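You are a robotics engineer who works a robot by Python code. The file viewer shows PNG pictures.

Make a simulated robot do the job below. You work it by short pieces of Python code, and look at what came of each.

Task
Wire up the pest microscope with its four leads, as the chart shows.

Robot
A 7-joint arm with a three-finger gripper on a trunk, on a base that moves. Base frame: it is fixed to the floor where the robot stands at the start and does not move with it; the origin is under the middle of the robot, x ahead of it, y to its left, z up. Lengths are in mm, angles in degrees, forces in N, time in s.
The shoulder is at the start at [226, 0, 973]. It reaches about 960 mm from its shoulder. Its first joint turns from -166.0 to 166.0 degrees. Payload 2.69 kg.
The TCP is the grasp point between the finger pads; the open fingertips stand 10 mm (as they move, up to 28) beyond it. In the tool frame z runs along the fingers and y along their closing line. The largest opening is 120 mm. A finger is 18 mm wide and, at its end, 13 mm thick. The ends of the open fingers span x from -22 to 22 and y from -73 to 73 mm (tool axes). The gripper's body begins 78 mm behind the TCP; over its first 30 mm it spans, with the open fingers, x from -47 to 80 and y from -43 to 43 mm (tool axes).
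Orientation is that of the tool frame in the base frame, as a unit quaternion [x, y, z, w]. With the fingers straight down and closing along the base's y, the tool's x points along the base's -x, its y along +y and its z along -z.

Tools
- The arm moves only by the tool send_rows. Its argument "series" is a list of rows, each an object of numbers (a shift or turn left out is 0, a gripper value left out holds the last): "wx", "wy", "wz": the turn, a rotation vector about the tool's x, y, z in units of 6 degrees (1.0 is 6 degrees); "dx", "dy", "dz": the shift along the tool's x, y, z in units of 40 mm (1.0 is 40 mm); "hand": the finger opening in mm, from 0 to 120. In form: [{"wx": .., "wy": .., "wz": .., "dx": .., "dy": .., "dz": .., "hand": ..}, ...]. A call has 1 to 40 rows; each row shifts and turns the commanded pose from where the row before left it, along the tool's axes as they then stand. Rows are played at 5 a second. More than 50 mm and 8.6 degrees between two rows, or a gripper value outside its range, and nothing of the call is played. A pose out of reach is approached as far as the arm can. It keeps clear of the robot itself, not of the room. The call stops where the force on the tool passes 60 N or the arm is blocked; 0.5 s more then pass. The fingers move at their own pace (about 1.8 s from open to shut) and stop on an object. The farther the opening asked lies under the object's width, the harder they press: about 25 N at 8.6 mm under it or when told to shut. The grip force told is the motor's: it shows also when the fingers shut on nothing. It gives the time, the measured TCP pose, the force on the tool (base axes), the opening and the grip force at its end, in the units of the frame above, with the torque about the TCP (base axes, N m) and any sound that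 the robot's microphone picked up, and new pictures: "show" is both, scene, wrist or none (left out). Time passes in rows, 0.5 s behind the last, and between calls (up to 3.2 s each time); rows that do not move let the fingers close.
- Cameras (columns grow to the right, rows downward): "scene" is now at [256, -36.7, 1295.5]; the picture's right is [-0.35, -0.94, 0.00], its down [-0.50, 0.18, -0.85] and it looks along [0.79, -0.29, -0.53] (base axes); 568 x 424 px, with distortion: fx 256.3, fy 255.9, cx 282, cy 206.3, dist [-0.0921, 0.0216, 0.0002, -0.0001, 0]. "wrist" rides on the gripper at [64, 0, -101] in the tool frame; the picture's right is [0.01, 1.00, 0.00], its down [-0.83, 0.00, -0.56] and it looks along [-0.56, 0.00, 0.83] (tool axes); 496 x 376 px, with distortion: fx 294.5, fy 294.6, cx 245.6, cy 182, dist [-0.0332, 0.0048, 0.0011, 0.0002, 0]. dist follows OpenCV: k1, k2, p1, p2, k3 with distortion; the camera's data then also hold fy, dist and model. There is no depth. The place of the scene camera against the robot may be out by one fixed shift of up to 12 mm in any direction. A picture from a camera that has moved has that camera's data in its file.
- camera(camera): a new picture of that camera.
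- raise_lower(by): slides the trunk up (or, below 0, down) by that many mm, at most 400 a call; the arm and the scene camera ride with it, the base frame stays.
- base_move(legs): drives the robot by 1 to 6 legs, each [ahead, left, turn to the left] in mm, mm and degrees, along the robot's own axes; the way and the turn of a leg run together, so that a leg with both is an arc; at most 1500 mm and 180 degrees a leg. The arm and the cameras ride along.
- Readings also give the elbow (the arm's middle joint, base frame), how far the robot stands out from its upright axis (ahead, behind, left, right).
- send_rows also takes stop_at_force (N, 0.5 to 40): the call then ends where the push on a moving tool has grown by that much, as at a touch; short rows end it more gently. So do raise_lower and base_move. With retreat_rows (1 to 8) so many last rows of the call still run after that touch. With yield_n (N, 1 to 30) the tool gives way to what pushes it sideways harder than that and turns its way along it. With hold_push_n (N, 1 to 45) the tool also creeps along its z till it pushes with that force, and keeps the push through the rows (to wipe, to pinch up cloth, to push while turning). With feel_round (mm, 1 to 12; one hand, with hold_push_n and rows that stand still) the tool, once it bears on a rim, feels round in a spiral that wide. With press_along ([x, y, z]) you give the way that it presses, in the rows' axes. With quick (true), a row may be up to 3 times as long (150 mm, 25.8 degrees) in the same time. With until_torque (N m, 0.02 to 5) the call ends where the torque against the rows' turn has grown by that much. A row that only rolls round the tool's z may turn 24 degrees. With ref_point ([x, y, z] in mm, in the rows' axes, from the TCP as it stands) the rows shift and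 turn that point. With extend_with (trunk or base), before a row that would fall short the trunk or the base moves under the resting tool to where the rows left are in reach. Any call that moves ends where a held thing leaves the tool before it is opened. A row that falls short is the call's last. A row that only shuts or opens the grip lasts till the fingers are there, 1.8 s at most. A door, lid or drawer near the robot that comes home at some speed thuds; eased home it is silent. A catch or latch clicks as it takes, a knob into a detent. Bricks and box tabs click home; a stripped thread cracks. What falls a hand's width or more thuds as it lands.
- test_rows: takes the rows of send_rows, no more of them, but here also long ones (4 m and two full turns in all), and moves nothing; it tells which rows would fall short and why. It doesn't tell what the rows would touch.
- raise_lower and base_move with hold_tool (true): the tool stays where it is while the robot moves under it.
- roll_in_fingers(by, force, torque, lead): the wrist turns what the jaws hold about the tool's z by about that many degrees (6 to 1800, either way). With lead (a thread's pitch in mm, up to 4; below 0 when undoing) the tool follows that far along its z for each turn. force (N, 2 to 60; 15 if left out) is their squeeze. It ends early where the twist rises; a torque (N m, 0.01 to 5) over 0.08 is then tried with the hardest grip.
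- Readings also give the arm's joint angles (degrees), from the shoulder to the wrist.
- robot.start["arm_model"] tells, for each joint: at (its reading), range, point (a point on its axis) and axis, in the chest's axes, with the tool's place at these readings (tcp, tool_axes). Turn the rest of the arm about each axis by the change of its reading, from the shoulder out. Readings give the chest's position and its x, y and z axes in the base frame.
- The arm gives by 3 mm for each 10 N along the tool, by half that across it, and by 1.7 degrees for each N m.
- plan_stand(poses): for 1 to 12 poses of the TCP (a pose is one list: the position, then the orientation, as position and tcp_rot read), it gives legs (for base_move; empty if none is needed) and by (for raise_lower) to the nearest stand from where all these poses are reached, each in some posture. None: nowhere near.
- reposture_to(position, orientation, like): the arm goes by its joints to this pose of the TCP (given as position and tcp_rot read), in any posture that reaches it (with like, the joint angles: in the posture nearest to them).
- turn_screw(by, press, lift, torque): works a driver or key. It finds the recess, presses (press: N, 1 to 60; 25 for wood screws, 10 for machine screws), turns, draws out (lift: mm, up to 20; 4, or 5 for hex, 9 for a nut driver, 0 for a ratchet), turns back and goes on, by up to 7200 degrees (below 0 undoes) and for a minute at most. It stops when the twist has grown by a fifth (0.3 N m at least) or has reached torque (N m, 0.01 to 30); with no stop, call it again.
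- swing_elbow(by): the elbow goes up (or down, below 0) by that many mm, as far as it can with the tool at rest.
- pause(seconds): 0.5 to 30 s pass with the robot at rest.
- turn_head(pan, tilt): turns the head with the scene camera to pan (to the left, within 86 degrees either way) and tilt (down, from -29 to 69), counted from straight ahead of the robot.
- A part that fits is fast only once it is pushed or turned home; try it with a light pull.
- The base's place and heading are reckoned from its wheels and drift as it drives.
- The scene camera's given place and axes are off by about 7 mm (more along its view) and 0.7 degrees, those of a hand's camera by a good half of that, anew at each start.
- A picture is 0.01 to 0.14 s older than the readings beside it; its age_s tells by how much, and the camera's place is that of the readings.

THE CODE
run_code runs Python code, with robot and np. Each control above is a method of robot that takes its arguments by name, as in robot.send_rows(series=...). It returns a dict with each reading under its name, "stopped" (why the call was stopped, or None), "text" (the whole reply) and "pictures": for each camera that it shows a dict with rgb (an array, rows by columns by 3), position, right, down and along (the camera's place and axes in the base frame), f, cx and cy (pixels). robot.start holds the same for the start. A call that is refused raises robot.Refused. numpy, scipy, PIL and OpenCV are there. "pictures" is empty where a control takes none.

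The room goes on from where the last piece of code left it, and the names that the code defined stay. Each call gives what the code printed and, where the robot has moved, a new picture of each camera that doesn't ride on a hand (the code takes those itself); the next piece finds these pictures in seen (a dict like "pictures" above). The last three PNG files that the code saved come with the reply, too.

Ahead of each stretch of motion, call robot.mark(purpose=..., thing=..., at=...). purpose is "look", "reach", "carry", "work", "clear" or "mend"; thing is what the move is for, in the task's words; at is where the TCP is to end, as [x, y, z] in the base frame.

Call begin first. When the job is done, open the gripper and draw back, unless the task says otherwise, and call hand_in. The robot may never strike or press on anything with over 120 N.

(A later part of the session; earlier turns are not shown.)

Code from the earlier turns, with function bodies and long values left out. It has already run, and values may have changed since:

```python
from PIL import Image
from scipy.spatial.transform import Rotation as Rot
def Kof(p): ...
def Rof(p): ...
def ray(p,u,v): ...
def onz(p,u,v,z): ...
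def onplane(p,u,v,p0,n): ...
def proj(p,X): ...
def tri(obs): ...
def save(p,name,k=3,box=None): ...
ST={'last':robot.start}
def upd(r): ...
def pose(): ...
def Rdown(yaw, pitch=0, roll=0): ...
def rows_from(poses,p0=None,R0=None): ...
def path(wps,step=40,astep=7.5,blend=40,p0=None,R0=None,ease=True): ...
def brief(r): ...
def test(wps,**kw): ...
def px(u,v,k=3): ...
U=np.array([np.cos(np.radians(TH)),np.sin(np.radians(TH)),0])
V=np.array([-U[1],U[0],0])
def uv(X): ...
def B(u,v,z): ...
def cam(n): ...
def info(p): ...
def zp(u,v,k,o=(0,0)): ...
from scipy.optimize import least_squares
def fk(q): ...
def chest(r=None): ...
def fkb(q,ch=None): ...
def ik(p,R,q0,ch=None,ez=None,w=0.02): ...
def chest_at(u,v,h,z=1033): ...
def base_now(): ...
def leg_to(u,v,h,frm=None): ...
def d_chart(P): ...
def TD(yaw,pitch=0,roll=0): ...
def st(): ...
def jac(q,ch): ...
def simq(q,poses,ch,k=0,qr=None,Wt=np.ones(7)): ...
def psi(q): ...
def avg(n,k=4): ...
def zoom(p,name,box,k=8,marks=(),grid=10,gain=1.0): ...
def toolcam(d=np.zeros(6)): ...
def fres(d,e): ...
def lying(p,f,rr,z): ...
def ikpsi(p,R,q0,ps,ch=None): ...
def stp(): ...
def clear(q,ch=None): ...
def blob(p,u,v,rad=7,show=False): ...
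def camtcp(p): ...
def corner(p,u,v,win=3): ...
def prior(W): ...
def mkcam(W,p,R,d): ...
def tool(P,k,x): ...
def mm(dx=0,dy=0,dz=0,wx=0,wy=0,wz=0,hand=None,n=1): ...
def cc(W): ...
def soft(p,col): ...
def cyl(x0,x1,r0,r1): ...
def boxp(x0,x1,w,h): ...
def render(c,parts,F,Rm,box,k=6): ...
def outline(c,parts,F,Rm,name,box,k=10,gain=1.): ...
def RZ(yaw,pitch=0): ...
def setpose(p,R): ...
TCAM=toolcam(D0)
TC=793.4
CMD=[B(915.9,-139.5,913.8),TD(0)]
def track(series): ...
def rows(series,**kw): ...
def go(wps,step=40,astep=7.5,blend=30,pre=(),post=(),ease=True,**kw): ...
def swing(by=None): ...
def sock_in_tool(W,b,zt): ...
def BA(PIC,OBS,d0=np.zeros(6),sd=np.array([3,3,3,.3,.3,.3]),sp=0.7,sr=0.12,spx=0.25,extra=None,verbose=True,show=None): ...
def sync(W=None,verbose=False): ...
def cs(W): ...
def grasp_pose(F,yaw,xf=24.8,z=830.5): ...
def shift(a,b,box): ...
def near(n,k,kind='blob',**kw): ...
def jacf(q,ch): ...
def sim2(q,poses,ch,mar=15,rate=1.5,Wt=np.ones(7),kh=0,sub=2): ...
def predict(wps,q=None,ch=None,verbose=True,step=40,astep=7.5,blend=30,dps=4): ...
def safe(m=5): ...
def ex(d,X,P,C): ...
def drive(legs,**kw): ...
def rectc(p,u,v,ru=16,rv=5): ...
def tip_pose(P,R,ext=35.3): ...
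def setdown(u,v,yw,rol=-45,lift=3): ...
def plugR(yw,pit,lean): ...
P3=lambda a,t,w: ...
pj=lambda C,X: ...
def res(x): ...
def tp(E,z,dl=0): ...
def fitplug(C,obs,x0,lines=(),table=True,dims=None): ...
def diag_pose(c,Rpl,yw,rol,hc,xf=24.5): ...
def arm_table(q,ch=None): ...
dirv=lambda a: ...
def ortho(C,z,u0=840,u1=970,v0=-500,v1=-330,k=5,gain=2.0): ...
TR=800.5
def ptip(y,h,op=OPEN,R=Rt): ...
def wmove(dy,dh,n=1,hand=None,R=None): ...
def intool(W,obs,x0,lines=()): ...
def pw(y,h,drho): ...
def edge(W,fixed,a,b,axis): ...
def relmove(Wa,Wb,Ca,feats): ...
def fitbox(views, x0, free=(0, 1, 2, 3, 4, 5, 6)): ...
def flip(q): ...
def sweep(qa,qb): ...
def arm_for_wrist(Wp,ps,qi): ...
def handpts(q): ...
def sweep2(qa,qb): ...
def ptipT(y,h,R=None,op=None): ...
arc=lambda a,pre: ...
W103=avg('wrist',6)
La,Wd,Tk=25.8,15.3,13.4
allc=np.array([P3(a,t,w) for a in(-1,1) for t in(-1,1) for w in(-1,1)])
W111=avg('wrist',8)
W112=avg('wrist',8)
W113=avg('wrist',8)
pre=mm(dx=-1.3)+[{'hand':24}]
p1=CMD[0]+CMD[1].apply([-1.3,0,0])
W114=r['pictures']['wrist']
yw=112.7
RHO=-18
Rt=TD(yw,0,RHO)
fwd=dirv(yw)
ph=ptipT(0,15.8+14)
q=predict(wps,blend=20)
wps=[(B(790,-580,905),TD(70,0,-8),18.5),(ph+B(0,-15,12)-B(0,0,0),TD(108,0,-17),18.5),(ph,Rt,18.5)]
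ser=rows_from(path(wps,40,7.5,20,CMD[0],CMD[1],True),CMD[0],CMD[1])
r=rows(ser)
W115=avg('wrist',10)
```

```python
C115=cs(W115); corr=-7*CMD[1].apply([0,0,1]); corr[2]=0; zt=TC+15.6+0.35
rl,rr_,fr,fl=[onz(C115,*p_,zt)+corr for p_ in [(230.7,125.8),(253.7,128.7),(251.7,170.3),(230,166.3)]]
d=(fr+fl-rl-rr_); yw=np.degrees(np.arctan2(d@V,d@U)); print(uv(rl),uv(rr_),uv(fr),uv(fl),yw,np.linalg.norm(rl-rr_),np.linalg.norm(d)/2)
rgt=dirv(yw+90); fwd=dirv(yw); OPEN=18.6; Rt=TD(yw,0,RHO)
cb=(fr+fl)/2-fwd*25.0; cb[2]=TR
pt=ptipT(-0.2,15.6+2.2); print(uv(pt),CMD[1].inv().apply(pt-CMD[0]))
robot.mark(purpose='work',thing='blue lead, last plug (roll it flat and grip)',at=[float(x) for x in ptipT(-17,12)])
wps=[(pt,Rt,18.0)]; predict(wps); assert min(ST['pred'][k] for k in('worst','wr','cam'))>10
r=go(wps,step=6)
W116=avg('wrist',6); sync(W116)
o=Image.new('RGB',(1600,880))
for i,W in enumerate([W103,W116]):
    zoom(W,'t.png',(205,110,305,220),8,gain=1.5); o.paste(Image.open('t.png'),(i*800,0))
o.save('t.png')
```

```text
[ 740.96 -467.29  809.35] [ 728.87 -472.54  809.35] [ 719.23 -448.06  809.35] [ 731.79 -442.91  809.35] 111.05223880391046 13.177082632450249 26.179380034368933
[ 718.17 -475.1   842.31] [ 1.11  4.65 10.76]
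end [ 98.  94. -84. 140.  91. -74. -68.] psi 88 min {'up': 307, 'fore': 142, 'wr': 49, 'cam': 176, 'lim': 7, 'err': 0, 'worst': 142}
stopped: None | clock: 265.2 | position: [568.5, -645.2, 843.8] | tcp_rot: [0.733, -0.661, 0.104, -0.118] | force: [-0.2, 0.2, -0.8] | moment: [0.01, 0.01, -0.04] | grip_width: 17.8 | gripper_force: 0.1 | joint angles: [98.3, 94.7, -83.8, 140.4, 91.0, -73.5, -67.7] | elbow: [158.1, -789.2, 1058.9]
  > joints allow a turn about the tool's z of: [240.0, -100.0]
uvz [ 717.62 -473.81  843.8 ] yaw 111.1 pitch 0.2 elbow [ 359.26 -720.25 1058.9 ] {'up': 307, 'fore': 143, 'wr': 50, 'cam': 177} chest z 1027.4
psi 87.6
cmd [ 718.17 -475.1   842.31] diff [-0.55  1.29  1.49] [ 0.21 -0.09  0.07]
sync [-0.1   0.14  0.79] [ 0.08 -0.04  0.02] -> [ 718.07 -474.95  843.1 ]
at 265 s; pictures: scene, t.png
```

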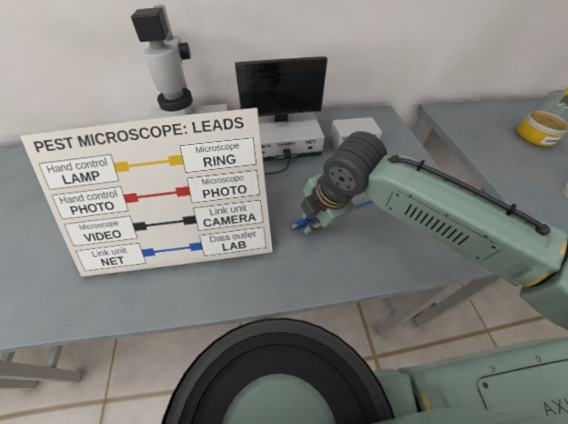

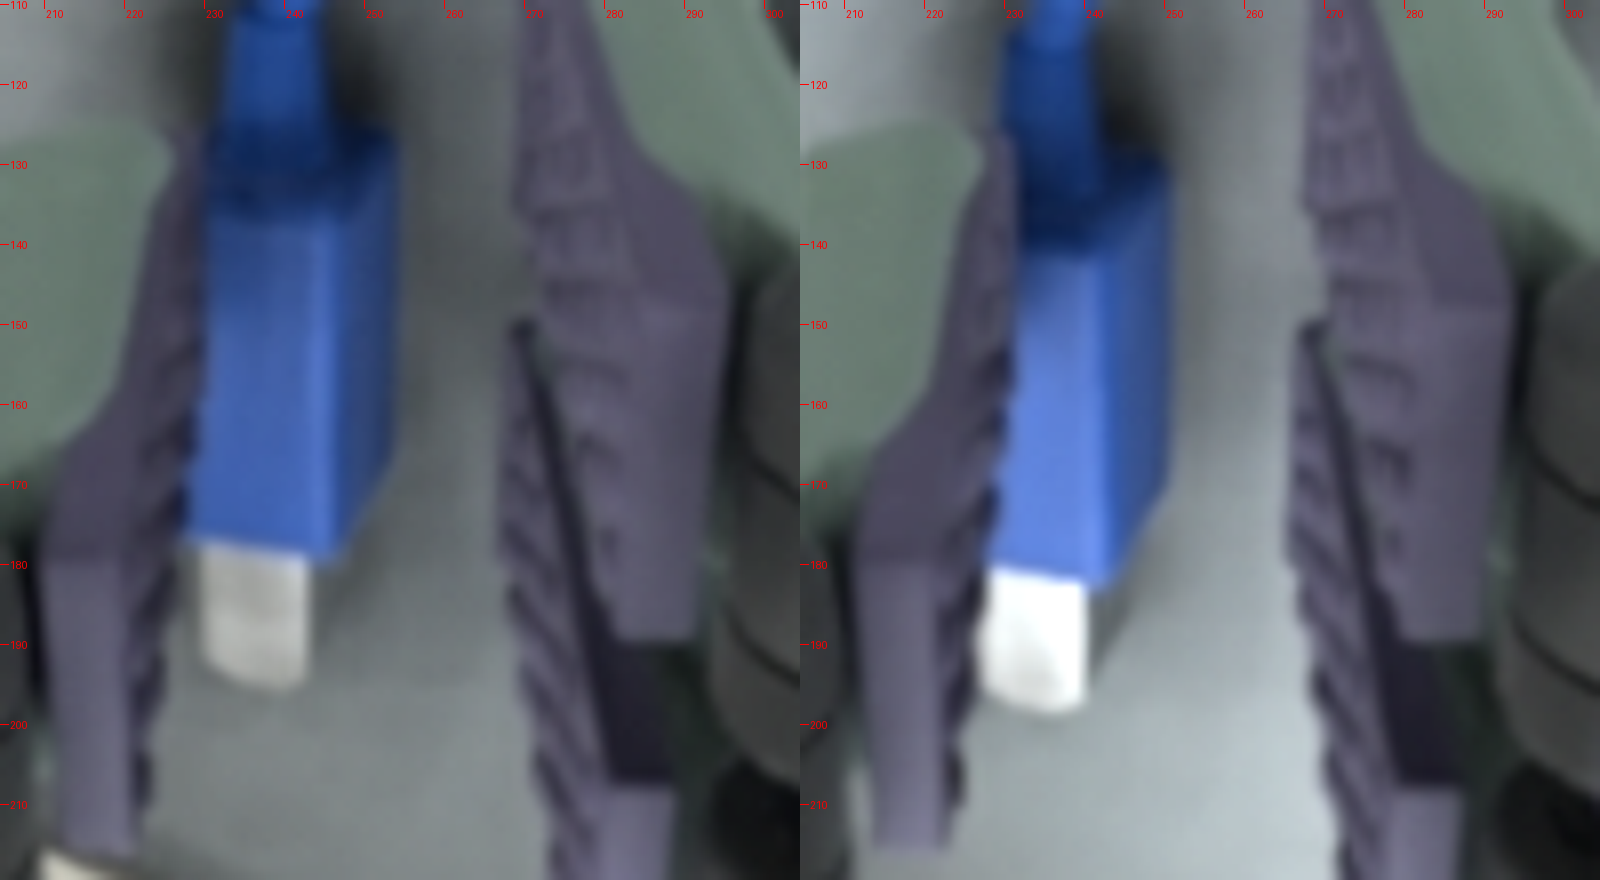

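```python
r=rows(wmove(-1.3,-0.8)+wmove(0,-7.2,n=9),stop_at_force=2)
eh=(CMD[0]+CMD[1].apply([0,-9.0,28.3]))[2]-TR; print('edge height',eh)
if r['stopped'] and 13.0<eh<17.5:
    r0=17.3
    pts=[arc(-24.3,0),arc(-24.3,1.2),arc(-11,1.2),arc(2,1.2),arc(15,1.4),arc(26,1.7),arc(36,1.9)]
    ser=sum([wmove(-(b-a)[0],(b-a)[1]) for a,b in zip(pts,pts[1:])],[])
    r=rows(ser+[{}]); Pnow=pts[-1]; print(Pnow)
W117=avg('wrist',8); zoom(W117,'a.png',(205,110,305,220),9,gain=1.5)
```

```text
stopped: stopped in row 7: the force on the tool changed by as much as was asked; the commanded pose now lies on the row's line, as far along as the tool got | clock: 267.2 | position: [569.4, -646.9, 838.3] | tcp_rot: [0.733, -0.661, 0.105, -0.117] | force: [-0.7, 0.4, -0.4] | moment: [-0.01, -0.01, 0.0] | grip_width: 17.8 | gripper_force: 0.1 | joint angles: [98.1, 94.4, -84.5, 140.3, 90.3, -73.4, -67.6] | elbow: [161.0, -786.9, 1057.9]
  > joints allow a turn about the tool's z of: [240.0, -100.0]
uvz [ 718.94 -475.21  838.3 ] yaw 111.1 pitch 0.0 elbow [ 361.45 -717.28 1057.9 ] {'up': 307, 'fore': 141, 'wr': 49, 'cam': 177} chest z 1027.4
psi 87.7
CMD reset
cmd [ 718.94 -475.21  838.3 ] diff [0. 0. 0.] [0. 0. 0.]
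edge height 13.696315635623932
stopped: None | clock: 268.7 | position: [586.7, -643.4, 836.1] | tcp_rot: [0.734, -0.661, 0.105, -0.116] | force: [-0.2, 0.5, 0.4] | moment: [0.0, 0.03, 0.02] | grip_width: 17.8 | gripper_force: 0.0 | joint angles: [94.8, 94.3, -85.3, 138.5, 89.2, -73.3, -66.1] | elbow: [181.8, -793.2, 1055.2]
  > joints allow a turn about the tool's z of: [230.0, -100.0]
uvz [ 734.72 -467.3   836.1 ] yaw 111.2 pitch -0.0 elbow [ 383.18 -717.91 1055.2 ] {'up': 307, 'fore': 125, 'wr': 38, 'cam': 171} chest z 1027.4
psi 87.6
cmd [ 734.03 -469.4   834.99] diff [0.69 2.1  1.11] [-0.1   0.09  0.06]
[ 9.05 12.46]
at 269 s; pictures: scene, a.png
```

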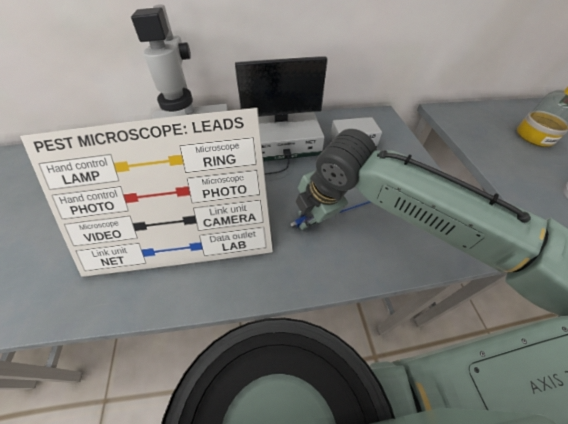

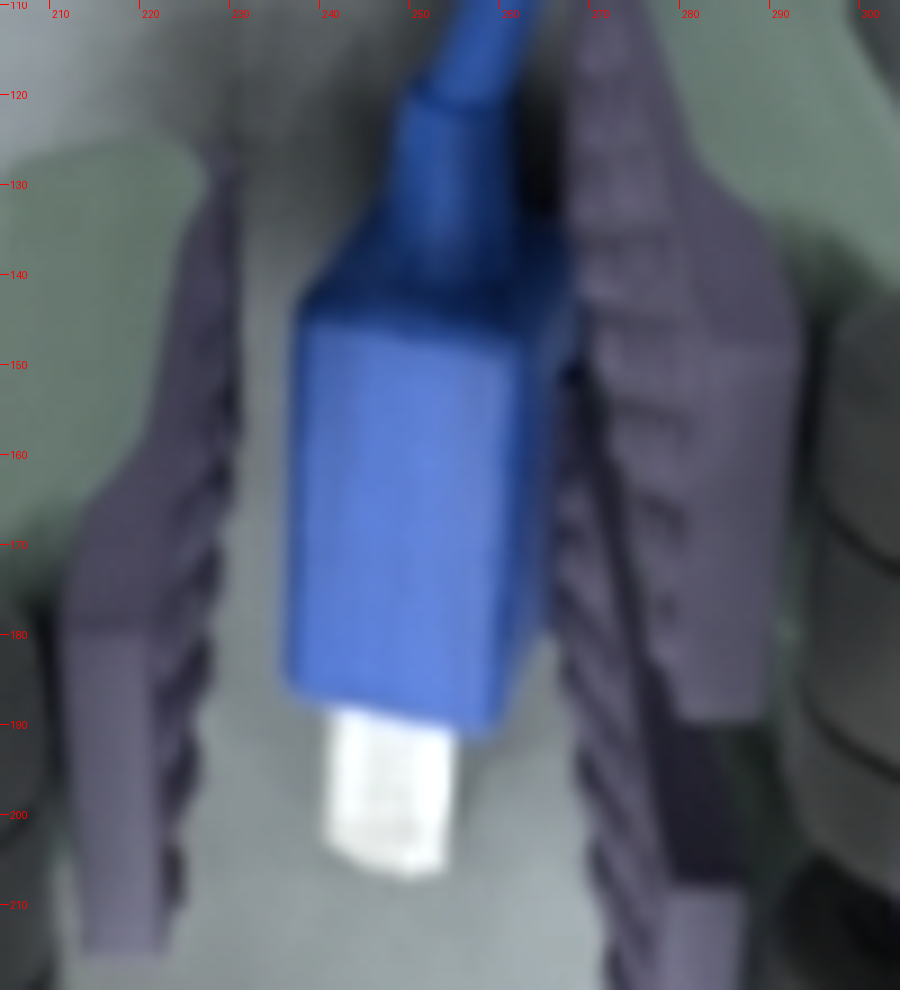

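```python
sync(W117); C117=cs(W117); corr=-7*CMD[1].apply([0,0,1]); corr[2]=0
rl,rr_,fr,fl=[onz(C117,*p_,zt)+corr for p_ in [(237.3,144.3),(262.7,147.7),(259.7,191.7),(235.7,187)]]
d=(fr+fl-rl-rr_); yw=np.degrees(np.arctan2(d@V,d@U)); print(uv(rl),uv(rr_),uv(fr),uv(fl),yw,np.linalg.norm(rl-rr_),np.linalg.norm(d)/2)
rgt=dirv(yw+90); fwd=dirv(yw); RHO=-24; OPEN=19.5; Rt=TD(yw,0,RHO)
cb=(fr+fl)/2-fwd*24.3; cb[2]=TR
robot.mark(purpose='mend',thing='blue lead, last plug (roll it flat and grip)',at=[float(x) for x in ptipT(-14,13)])
pt=ptipT(-0.2,15.6+1.3)
wps=[(CMD[0]+[0,0,7.5]+rgt*1.5,CMD[1],22.5),(pt+[0,0,2.5]+rgt*(-4),TD(yw,0,-22),19.3),(pt,Rt,19.3)]
print([round((w[0]+w[1].apply([0,-9.75,28.3])-cb)@rgt,1) for w in wps],[round((w[0]+w[1].apply([0,-9.75,28.3]))[2]-TR,1) for w in wps])
predict(wps,blend=2,step=8); assert min(ST['pred'][k] for k in('worst','wr','cam'))>10
r=go(wps,blend=2,step=8,astep=4)
W118=avg('wrist',6); sync(W118); zoom(W118,'a.png',(205,110,305,220),9,gain=1.5)
```

```text
sync [-0.1   0.49  0.61] [-0.01  0.06  0.01] -> [ 733.93 -468.91  835.6 ]
[ 746.35 -466.15  809.35] [ 734.37 -470.98  809.35] [ 725.65 -446.35  809.35] [ 738.27 -441.62  809.35] 108.86560646379903 12.918329317662574 25.977836159253762
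[np.float64(-10.3), np.float64(-3.3), np.float64(-0.1)] [np.float64(18.7), np.float64(18.7), np.float64(16.9)]
end [101.  86. -83. 143.  84. -75. -66.] psi 96 min {'up': 307, 'fore': 127, 'wr': 39, 'cam': 171, 'lim': 4, 'err': 0, 'worst': 127}
stopped: None | clock: 270.0 | position: [570.4, -646.1, 839.6] | tcp_rot: [0.712, -0.671, 0.141, -0.15] | force: [0.7, 0.4, -0.5] | moment: [0.0, -0.01, -0.01] | grip_width: 19.8 | gripper_force: 0.0 | joint angles: [101.6, 91.5, -84.7, 143.4, 85.4, -70.2, -65.1] | elbow: [136.3, -780.5, 1038.2]
  > joints allow a turn about the tool's z of: [240.0, -100.0]
uvz [ 719.69 -474.18  839.6 ] yaw 108.6 pitch 0.0 elbow [ 335.94 -717.57 1038.2 ] {'up': 307, 'fore': 153, 'wr': 50, 'cam': 179} chest z 1027.4
psi 90.2
cmd [ 720.6  -473.55  839.25] diff [-0.91 -0.63  0.35] [ 0.02  0.24 -0.28]
sync [-0.35 -0.03 -0.18] [ 0.02  0.09 -0.11] -> [ 720.26 -473.58  839.07]
at 270 s; pictures: scene, a.png
```

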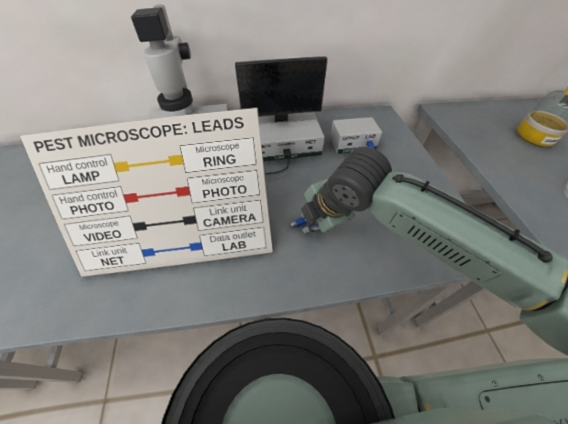

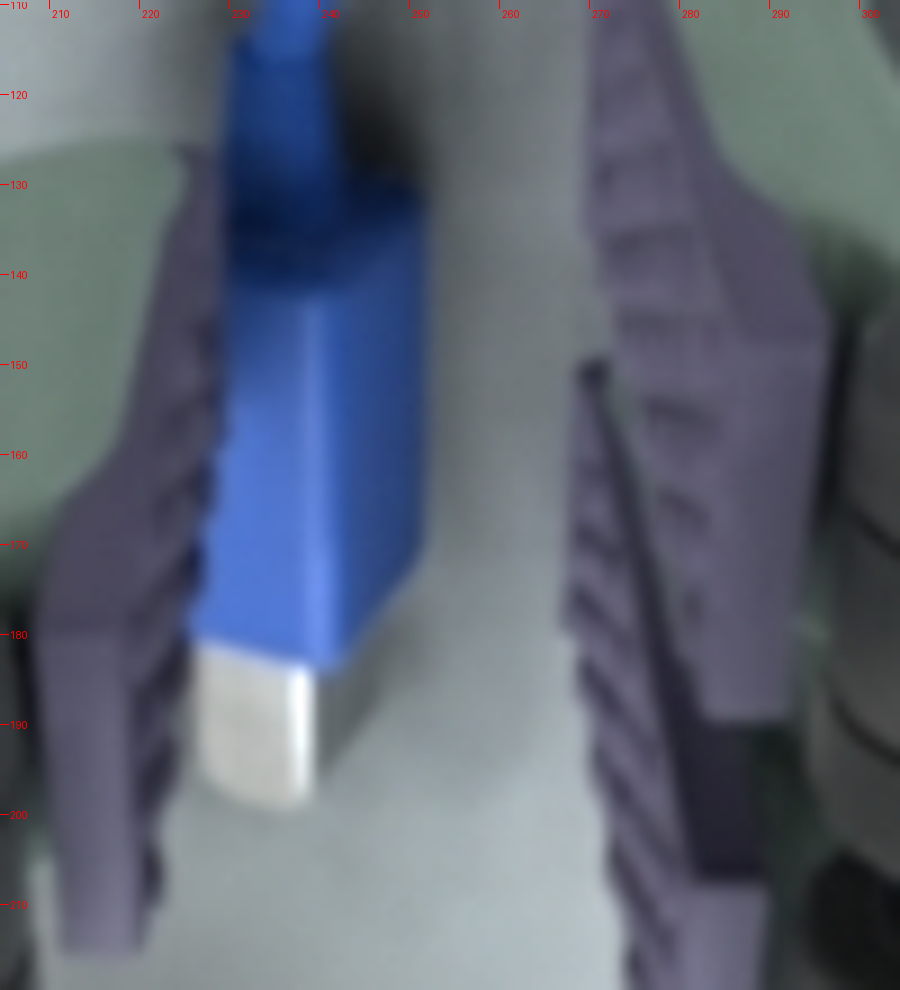

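```python
r=rows(wmove(-1.7,-0.6)+wmove(0,-6.4,n=8),stop_at_force=2)
eh=(CMD[0]+CMD[1].apply([0,-9.9,28.3]))[2]-TR; print('edge height',eh)
W119=avg('wrist',4); zoom(W119,'b.png',(205,110,305,220),9,gain=1.5)
if r['stopped'] and 12.0<eh<17.5:
    r0=17.1
    pts=[arc(-22.4,0),arc(-22.4,1.3),arc(-11,1.3),arc(0,1.3),arc(11,1.4),arc(22,1.6)]
    ser=sum([wmove(-(b-a)[0],(b-a)[1]) for a,b in zip(pts,pts[1:])],[])
    r=rows(ser+[{},{}]); Pnow=pts[-1]; print(Pnow)
W120=avg('wrist',8); zoom(W120,'a.png',(205,110,305,220),9,gain=1.5)
```

```text
stopped: stopped in row 6: the force on the tool changed by as much as was asked; the commanded pose now lies on the row's line, as far along as the tool got | clock: 271.8 | position: [573.1, -645.1, 837.2] | tcp_rot: [0.712, -0.671, 0.141, -0.15] | force: [-0.2, -0.1, 0.2] | moment: [-0.01, -0.04, -0.03] | grip_width: 19.8 | gripper_force: 0.0 | joint angles: [101.1, 91.4, -85.2, 143.1, 84.9, -70.1, -64.9] | elbow: [142.7, -781.3, 1035.8]
  > joints allow a turn about the tool's z of: [240.0, -100.0]
uvz [ 722.04 -472.5   837.2 ] yaw 108.6 pitch 0.0 elbow [ 342.33 -716.66 1035.8 ] {'up': 307, 'fore': 150, 'wr': 48, 'cam': 178} chest z 1027.4
psi 90.2
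CMD reset
cmd [ 722.04 -472.5   837.2 ] diff [0. 0. 0.] [0. 0. 0.]
edge height 14.789475432337667
stopped: None | clock: 273.3 | position: [585.5, -643.7, 836.4] | tcp_rot: [0.712, -0.671, 0.141, -0.15] | force: [0.0, 0.0, 0.1] | moment: [-0.04, 0.0, -0.02] | grip_width: 19.8 | gripper_force: 0.1 | joint angles: [98.7, 91.3, -85.6, 141.7, 84.1, -70.2, -63.8] | elbow: [156.4, -789.2, 1038.3]
  > mean force: [0.16, 0.14, -0.11]
  > joints allow a turn about the tool's z of: [240.0, -110.0]
uvz [ 733.64 -467.91  836.4 ] yaw 108.6 pitch 0.0 elbow [ 357.62 -720.7  1038.3 ] {'up': 307, 'fore': 139, 'wr': 41, 'cam': 174} chest z 1027.4
psi 90.2
cmd [ 733.7  -468.52  835.76] diff [-0.06  0.61  0.64] [0. 0. 0.]
[ 5.81 14.37]
at 273 s; pictures: scene, b.png, a.png
```

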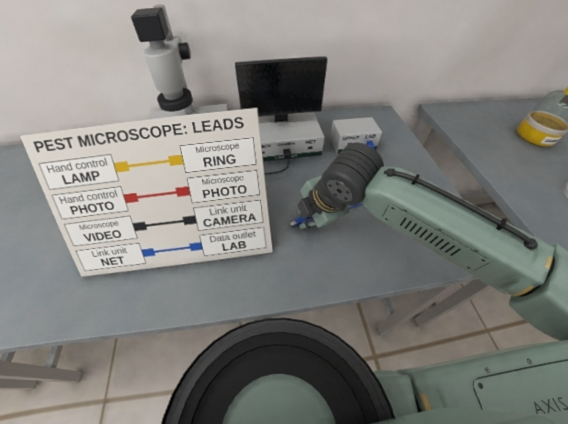

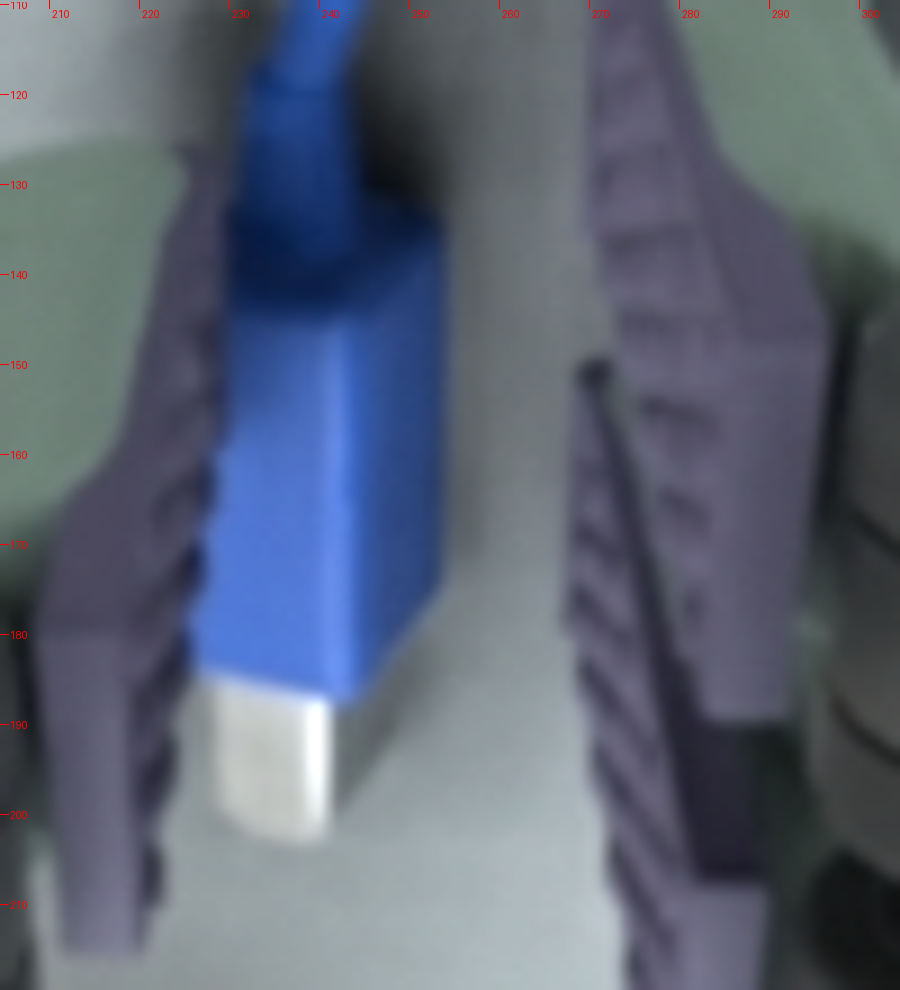

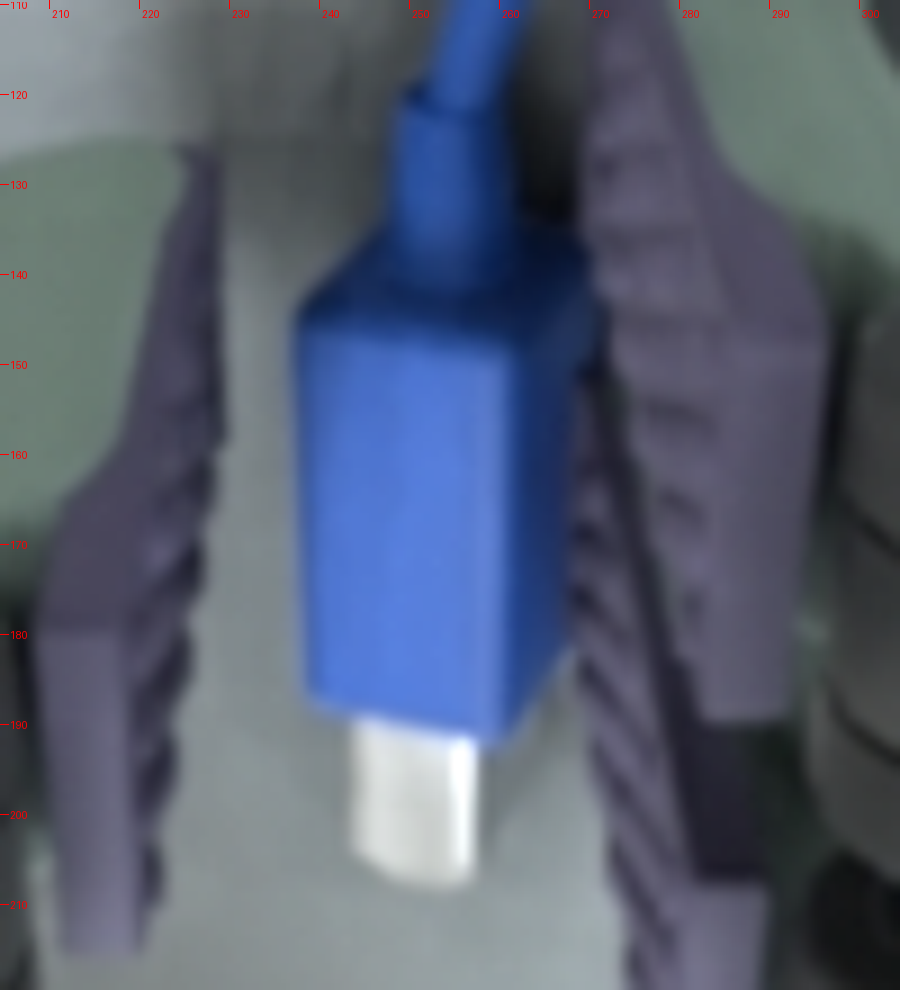

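```python
sync(W120); C120=cs(W120); corr=-7*CMD[1].apply([0,0,1]); corr[2]=0; zt=TC+15.6+0.6
rl,rr_,fr,fl=[onz(C120,*p_,zt)+corr for p_ in [(236.7,144.7),(260.7,148),(259.3,193),(238.3,188)]]
d=(fr+fl-rl-rr_); yw=np.degrees(np.arctan2(d@V,d@U)); print(uv(rl),uv(rr_),uv(fr),uv(fl),yw,np.linalg.norm(rl-rr_),np.linalg.norm(d)/2)
rgt=dirv(yw+90); fwd=dirv(yw); Rt=TD(yw,0,RHO); OPEN=19.8
cb=(fr+fl)/2-fwd*24.0; cb[2]=TR
pt=ptipT(-1.6,16.6)
wps=[(CMD[0]+[0,0,5],CMD[1],None),(pt+[0,0,1.8]+rgt*(-3),Rt,None),(pt,Rt,None)]
print([round((w[0]+w[1].apply([0,-9.9,28.3])-cb)@rgt,1) for w in wps],[round((w[0]+w[1].apply([0,-9.9,28.3]))[2]-TR,1) for w in wps])
predict(wps,blend=2,step=8); assert min(ST['pred'][k] for k in('worst','wr','cam'))>10
ser=rows_from(path(wps,7,4,1,CMD[0],CMD[1],False),CMD[0],CMD[1])
d=Rt.inv().apply([0,0,-6])
r=rows(ser+mm(*d,n=8),stop_at_force=2)
eh=(CMD[0]+CMD[1].apply([0,-9.9,28.3]))[2]-TR; print('edge height',eh)
W121=avg('wrist',6); zoom(W121,'a.png',(205,110,305,220),9,gain=1.5)
```

```text
sync [-0.23 -0.33  0.11] [-0.03  0.02 -0.  ] -> [ 733.47 -468.85  835.87]
[ 748.46 -464.58  809.6 ] [ 736.57 -469.44  809.6 ] [ 727.99 -444.08  809.6 ] [ 739.61 -439.94  809.6 ] 109.219795774167 12.842021483874248 26.47852292349067
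[np.float64(-11.3), np.float64(-4.5), np.float64(-1.5)] [np.float64(18.5), np.float64(18.4), np.float64(16.6)]
end [100.  85. -83. 143.  83. -77. -66.] psi 98 min {'up': 307, 'fore': 141, 'wr': 42, 'cam': 174, 'lim': 4, 'err': 0, 'worst': 141}
stopped: stopped in row 8: the force on the tool changed by as much as was asked; the commanded pose now lies on the row's line, as far along as the tool got | clock: 275.3 | position: [575.2, -643.6, 837.0] | tcp_rot: [0.714, -0.667, 0.143, -0.156] | force: [-0.2, -0.5, 0.9] | moment: [-0.03, -0.02, 0.03] | grip_width: 19.8 | gripper_force: 0.1 | joint angles: [101.2, 90.6, -85.2, 143.3, 84.4, -69.9, -65.3] | elbow: [141.5, -778.9, 1031.7]
  > joints allow a turn about the tool's z of: [240.0, -100.0]
uvz [ 723.67 -470.51  837.  ] yaw 109.1 pitch 0.2 elbow [ 340.54 -714.66 1031.7 ] {'up': 307, 'fore': 150, 'wr': 47, 'cam': 176} chest z 1027.4
psi 90.9
CMD reset
cmd [ 723.67 -470.51  837.  ] diff [0. 0. 0.] [0. 0. 0.]
edge height 14.832293115351149
at 275 s; pictures: scene, a.png
```

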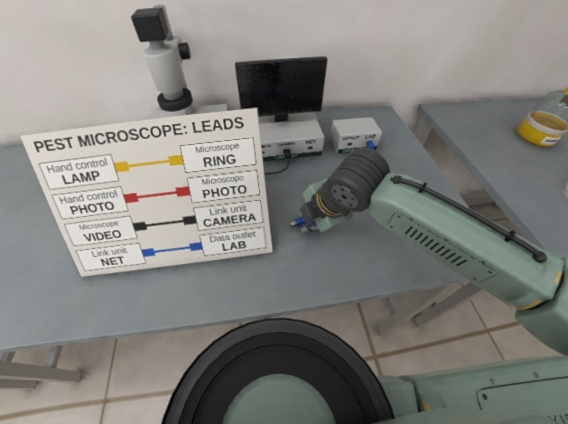

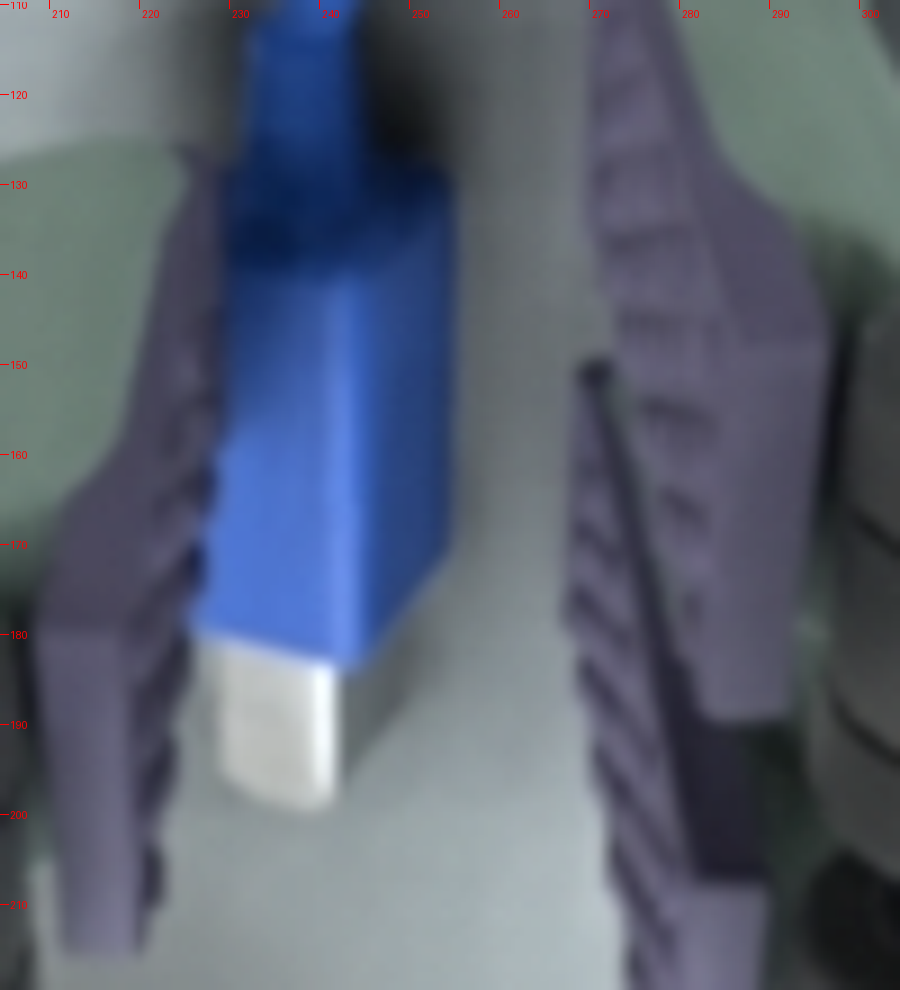

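```python
r=rows(wmove(0,-2.2)+[{}]+wmove(-7,0.2,n=3)+[{},{}])
W122=avg('wrist',6); zoom(W122,'a.png',(205,110,305,220),9,gain=1.5)
```

```text
stopped: None | clock: 276.8 | position: [582.4, -643.3, 837.3] | tcp_rot: [0.714, -0.667, 0.144, -0.158] | force: [0.4, 0.3, 5.0] | moment: [0.02, -0.13, -0.01] | grip_width: 20.1 | gripper_force: 1.3 | joint angles: [100.0, 90.5, -85.4, 142.5, 84.0, -69.8, -64.7] | elbow: [148.2, -783.6, 1036.9]
  > mean force: [1.03, 0.41, 4.91]
  > joints allow a turn about the tool's z of: [240.0, -100.0]
uvz [ 730.54 -468.33  837.3 ] yaw 109.1 pitch 0.3 elbow [ 348.24 -717.44 1036.9 ] {'up': 308, 'fore': 145, 'wr': 43, 'cam': 175} chest z 1027.5
psi 91.0
cmd [ 730.28 -468.2   835.  ] diff [ 0.26 -0.13  2.3 ] [ 0.09 -0.23  0.01]
at 277 s; pictures: scene, a.png
```

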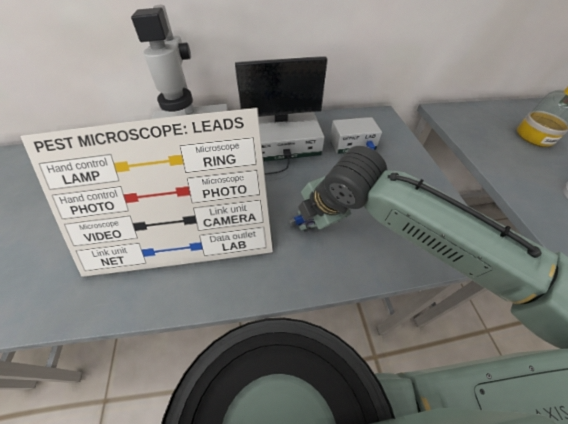

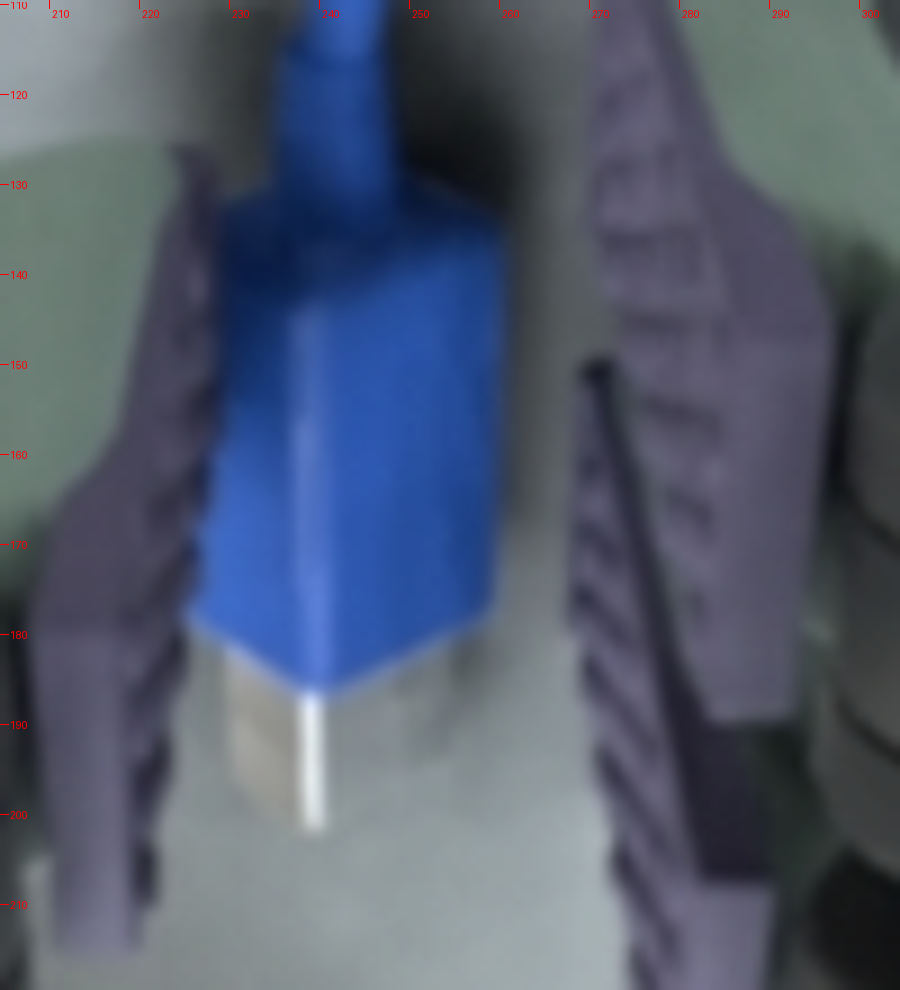

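```python
import inspect
r=rows(wmove(-3,-0.4)+wmove(-3,-0.7))
W=avg('wrist'); W123=W
zoom(W,'a.png',(205,110,305,220),9,gain=1.5)
save(W,'b.png') if 'save' in globals() else None
```

```text
stopped: None | clock: 277.7 | position: [588.0, -642.6, 834.0] | tcp_rot: [0.714, -0.667, 0.143, -0.157] | force: [0.8, 0.9, 0.6] | moment: [0.02, -0.01, -0.02] | grip_width: 19.7 | gripper_force: 0.1 | joint angles: [98.6, 90.4, -86.0, 141.7, 83.2, -69.9, -64.2] | elbow: [157.1, -786.5, 1033.1]
  > joints allow a turn about the tool's z of: [240.0, -100.0]
uvz [ 735.76 -466.19  834.  ] yaw 109.1 pitch 0.3 elbow [ 357.58 -717.91 1033.1 ] {'up': 307, 'fore': 138, 'wr': 40, 'cam': 173} chest z 1027.3
psi 90.9
cmd [ 735.95 -466.23  833.9 ] diff [-0.18  0.04  0.1 ] [ 0.08 -0.08  0.02]
at 278 s; pictures: scene, a.png, b.png
```

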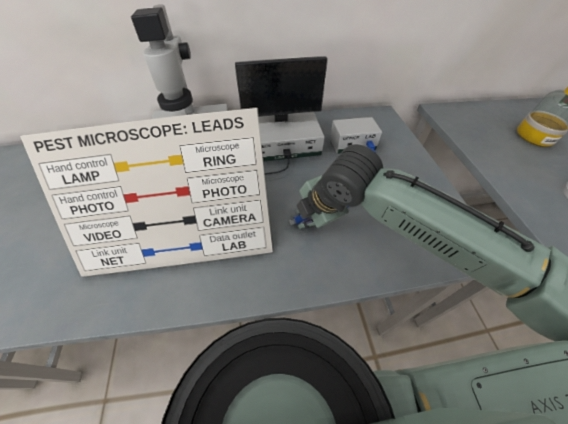

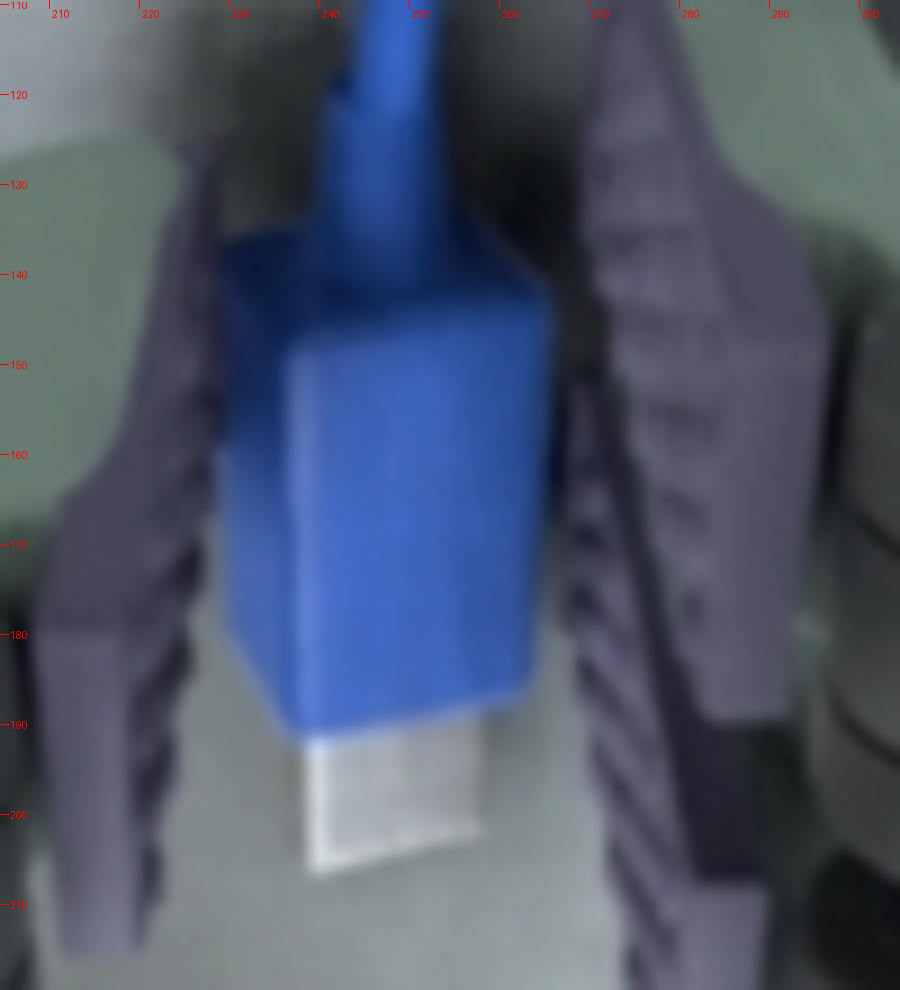

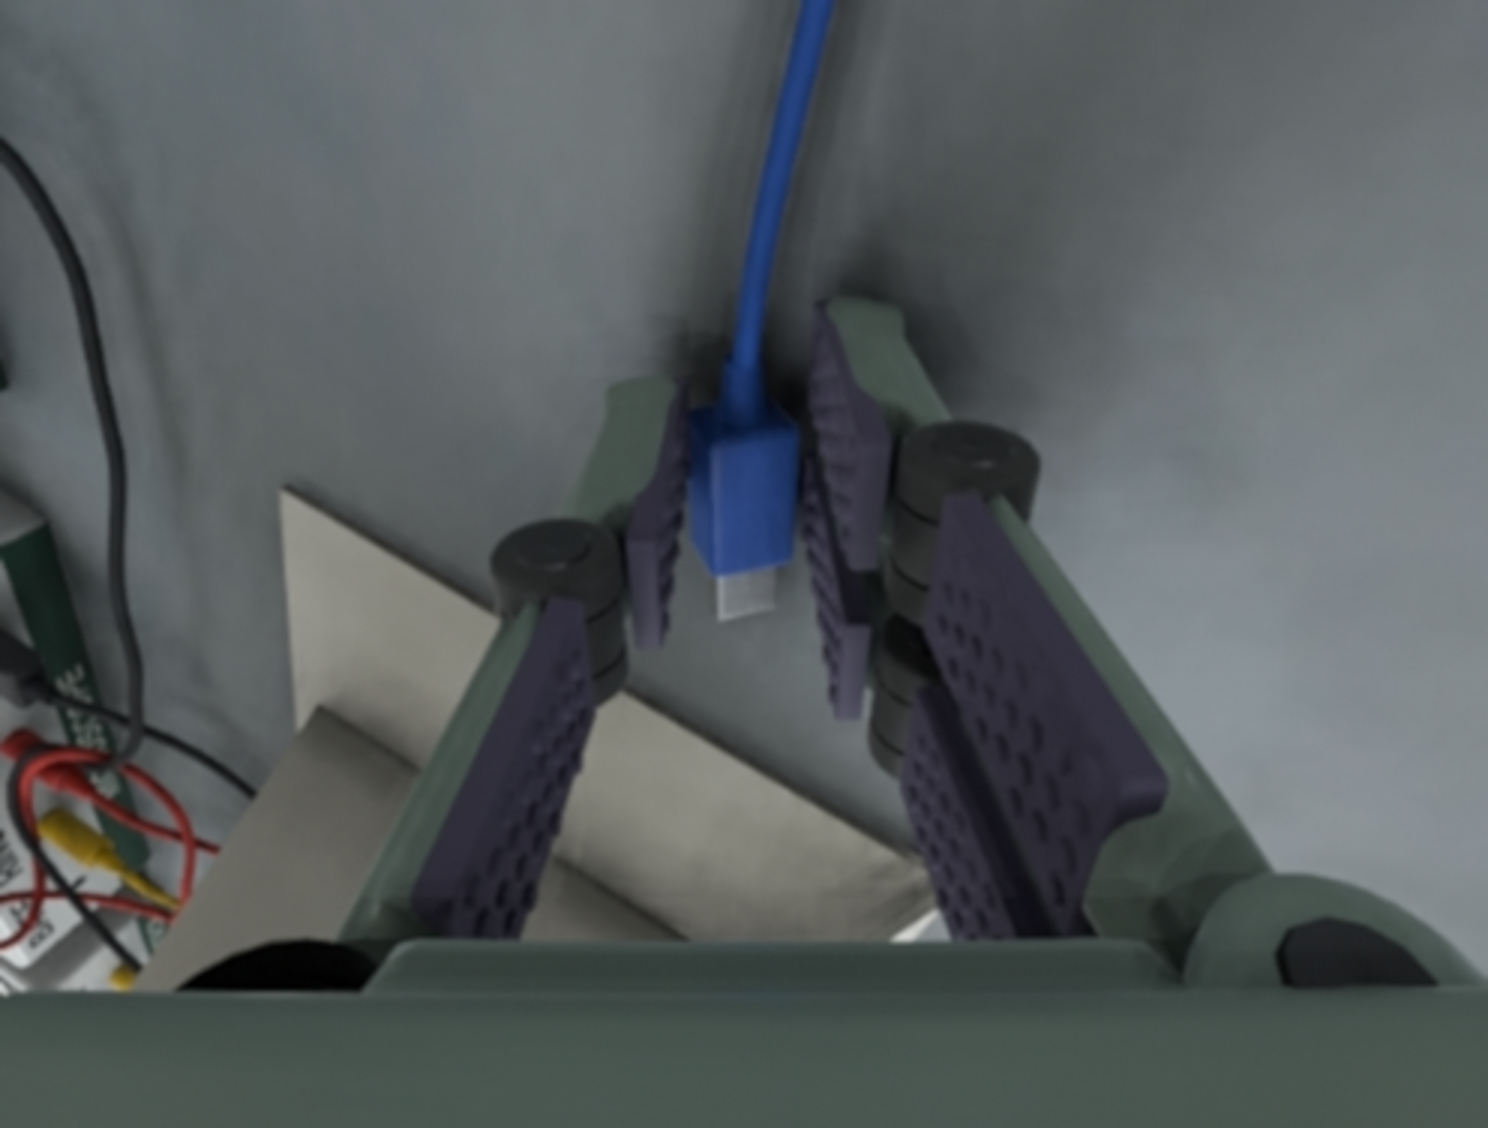

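```python
print(allc)
print(La,Wd,Tk)
for n in ('obs','x0','x'):
    print(n, globals().get(n))
zoom(W122,'b.png',(205,110,305,220),9,gain=1.5)
zoom(W123,'a.png',(220,125,280,212),12,gain=1.7)
```

```text
[[-12.9   -6.7   -7.65]
 [-12.9   -6.7    7.65]
 [-12.9    6.7   -7.65]
 [-12.9    6.7    7.65]
 [ 12.9   -6.7   -7.65]
 [ 12.9   -6.7    7.65]
 [ 12.9    6.7   -7.65]
 [ 12.9    6.7    7.65]]
25.8 15.3 13.4
obs [(array([-12.8 ,  -5.25,  10.35]), (257.5, 111.3)), (array([-12.8 ,   5.25,  10.35]), (268.3, 120.8)), (array([12.8 , -5.25, 10.35]), (238, 149.3)), (array([12.8 ,  5.25, 10.35]), (246.8, 159.6)), (array([ 12.8 ,   5.25, -10.35]), (269.3, 159.3))]
x0 None
x [ 72.88  94.96 -86.21  74.26  93.77 -94.95   0.77]
at 278 s; pictures: b.png, a.png
```

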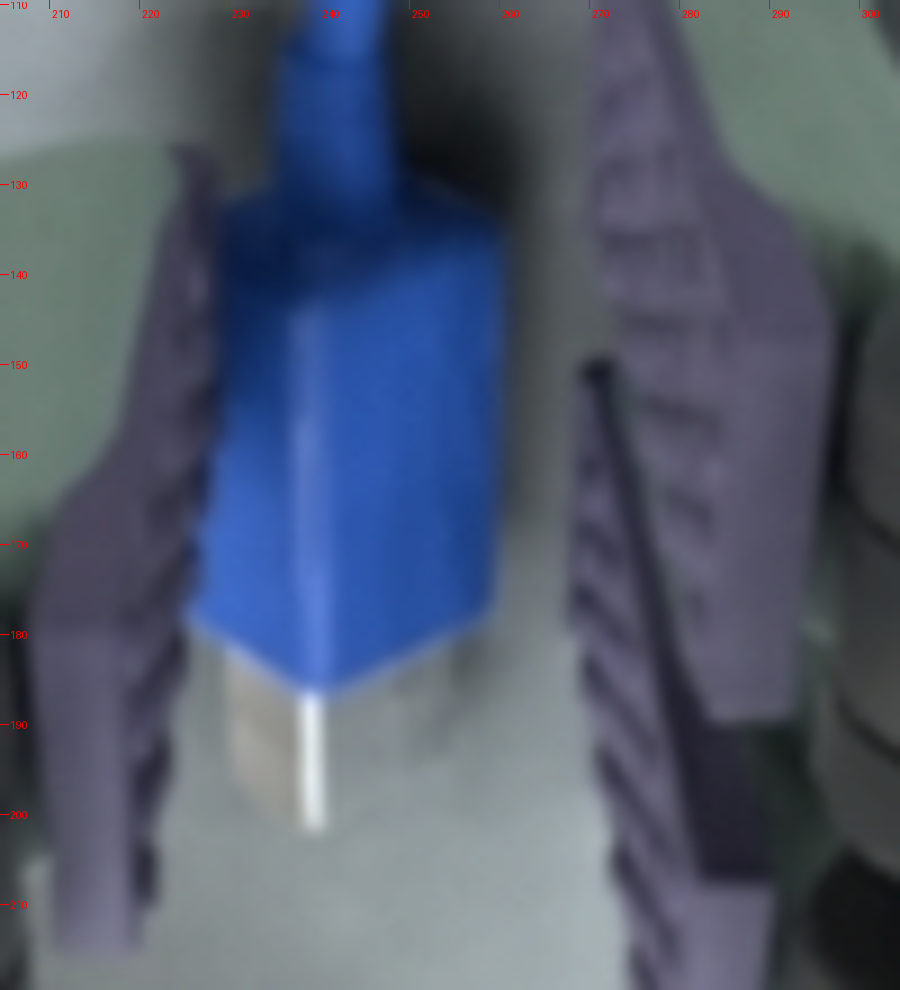

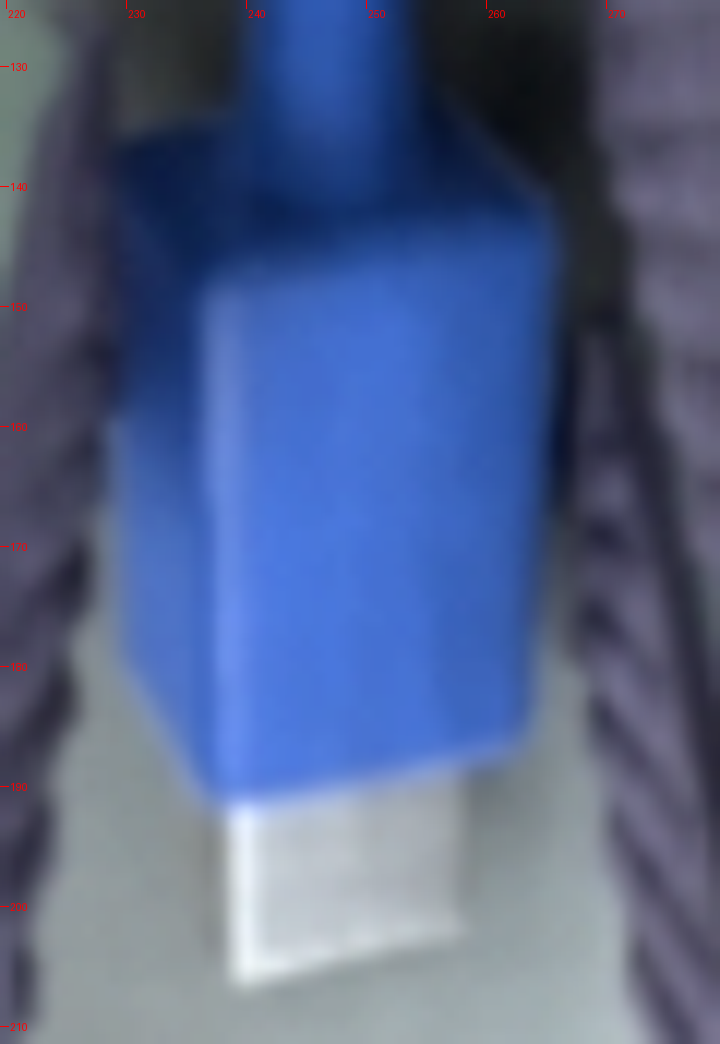

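```python
def fit_tool(obs,x0=(-10,0,30,0,0,0),dims=(25.8,15.3,13.4)):
    L,Wd_,T=dims
    def pts(x,s):
        R=Rot.from_euler('xyz',x[3:],degrees=True)
        return np.array(x[:3])+R.apply(np.array(s)*[L/2,Wd_/2,T/2])
    def res(x): return np.concatenate([pj(TCAM,pts(x,s))-np.array(o) for s,o in obs])
    s=least_squares(res,x0); print(s.x.round(1),s.fun.round(1))
    for a in (1,-1):
        for b in (-1,1):
            for c in (-1,1): print((a,b,c),pts(s.x,(a,b,c)).round(1))
    return s.x
o=[((1,-1,-1),(237,147.8)),((1,1,-1),(266,142.3)),((-1,-1,-1),(236.8,191.8)),((-1,1,-1),(263.3,186.7)),((-1,-1,1),(229.5,179.5)),((1,-1,1),(228.5,136.5))]
fit_tool(o)
```

```text
[-11.   -1.3  34.3  20.5  -1.6   0.6] [-0.1 -0.6  0.   0.6  0.2  0.   0.4 -0.1 -0.3 -0.2 -0.1  0.2]
(1, -1, -1) [ 2.2 -6.  25.7]
(1, -1, 1) [  1.9 -10.7  38.3]
(1, 1, -1) [ 1.9  8.3 31.1]
(1, 1, 1) [ 1.6  3.6 43.6]
(-1, -1, -1) [-23.6  -6.3  25. ]
(-1, -1, 1) [-23.9 -11.   37.5]
(-1, 1, -1) [-23.9   8.   30.3]
(-1, 1, 1) [-24.2   3.3  42.9]
at 278 s; pictures: none, as the robot has not moved
```

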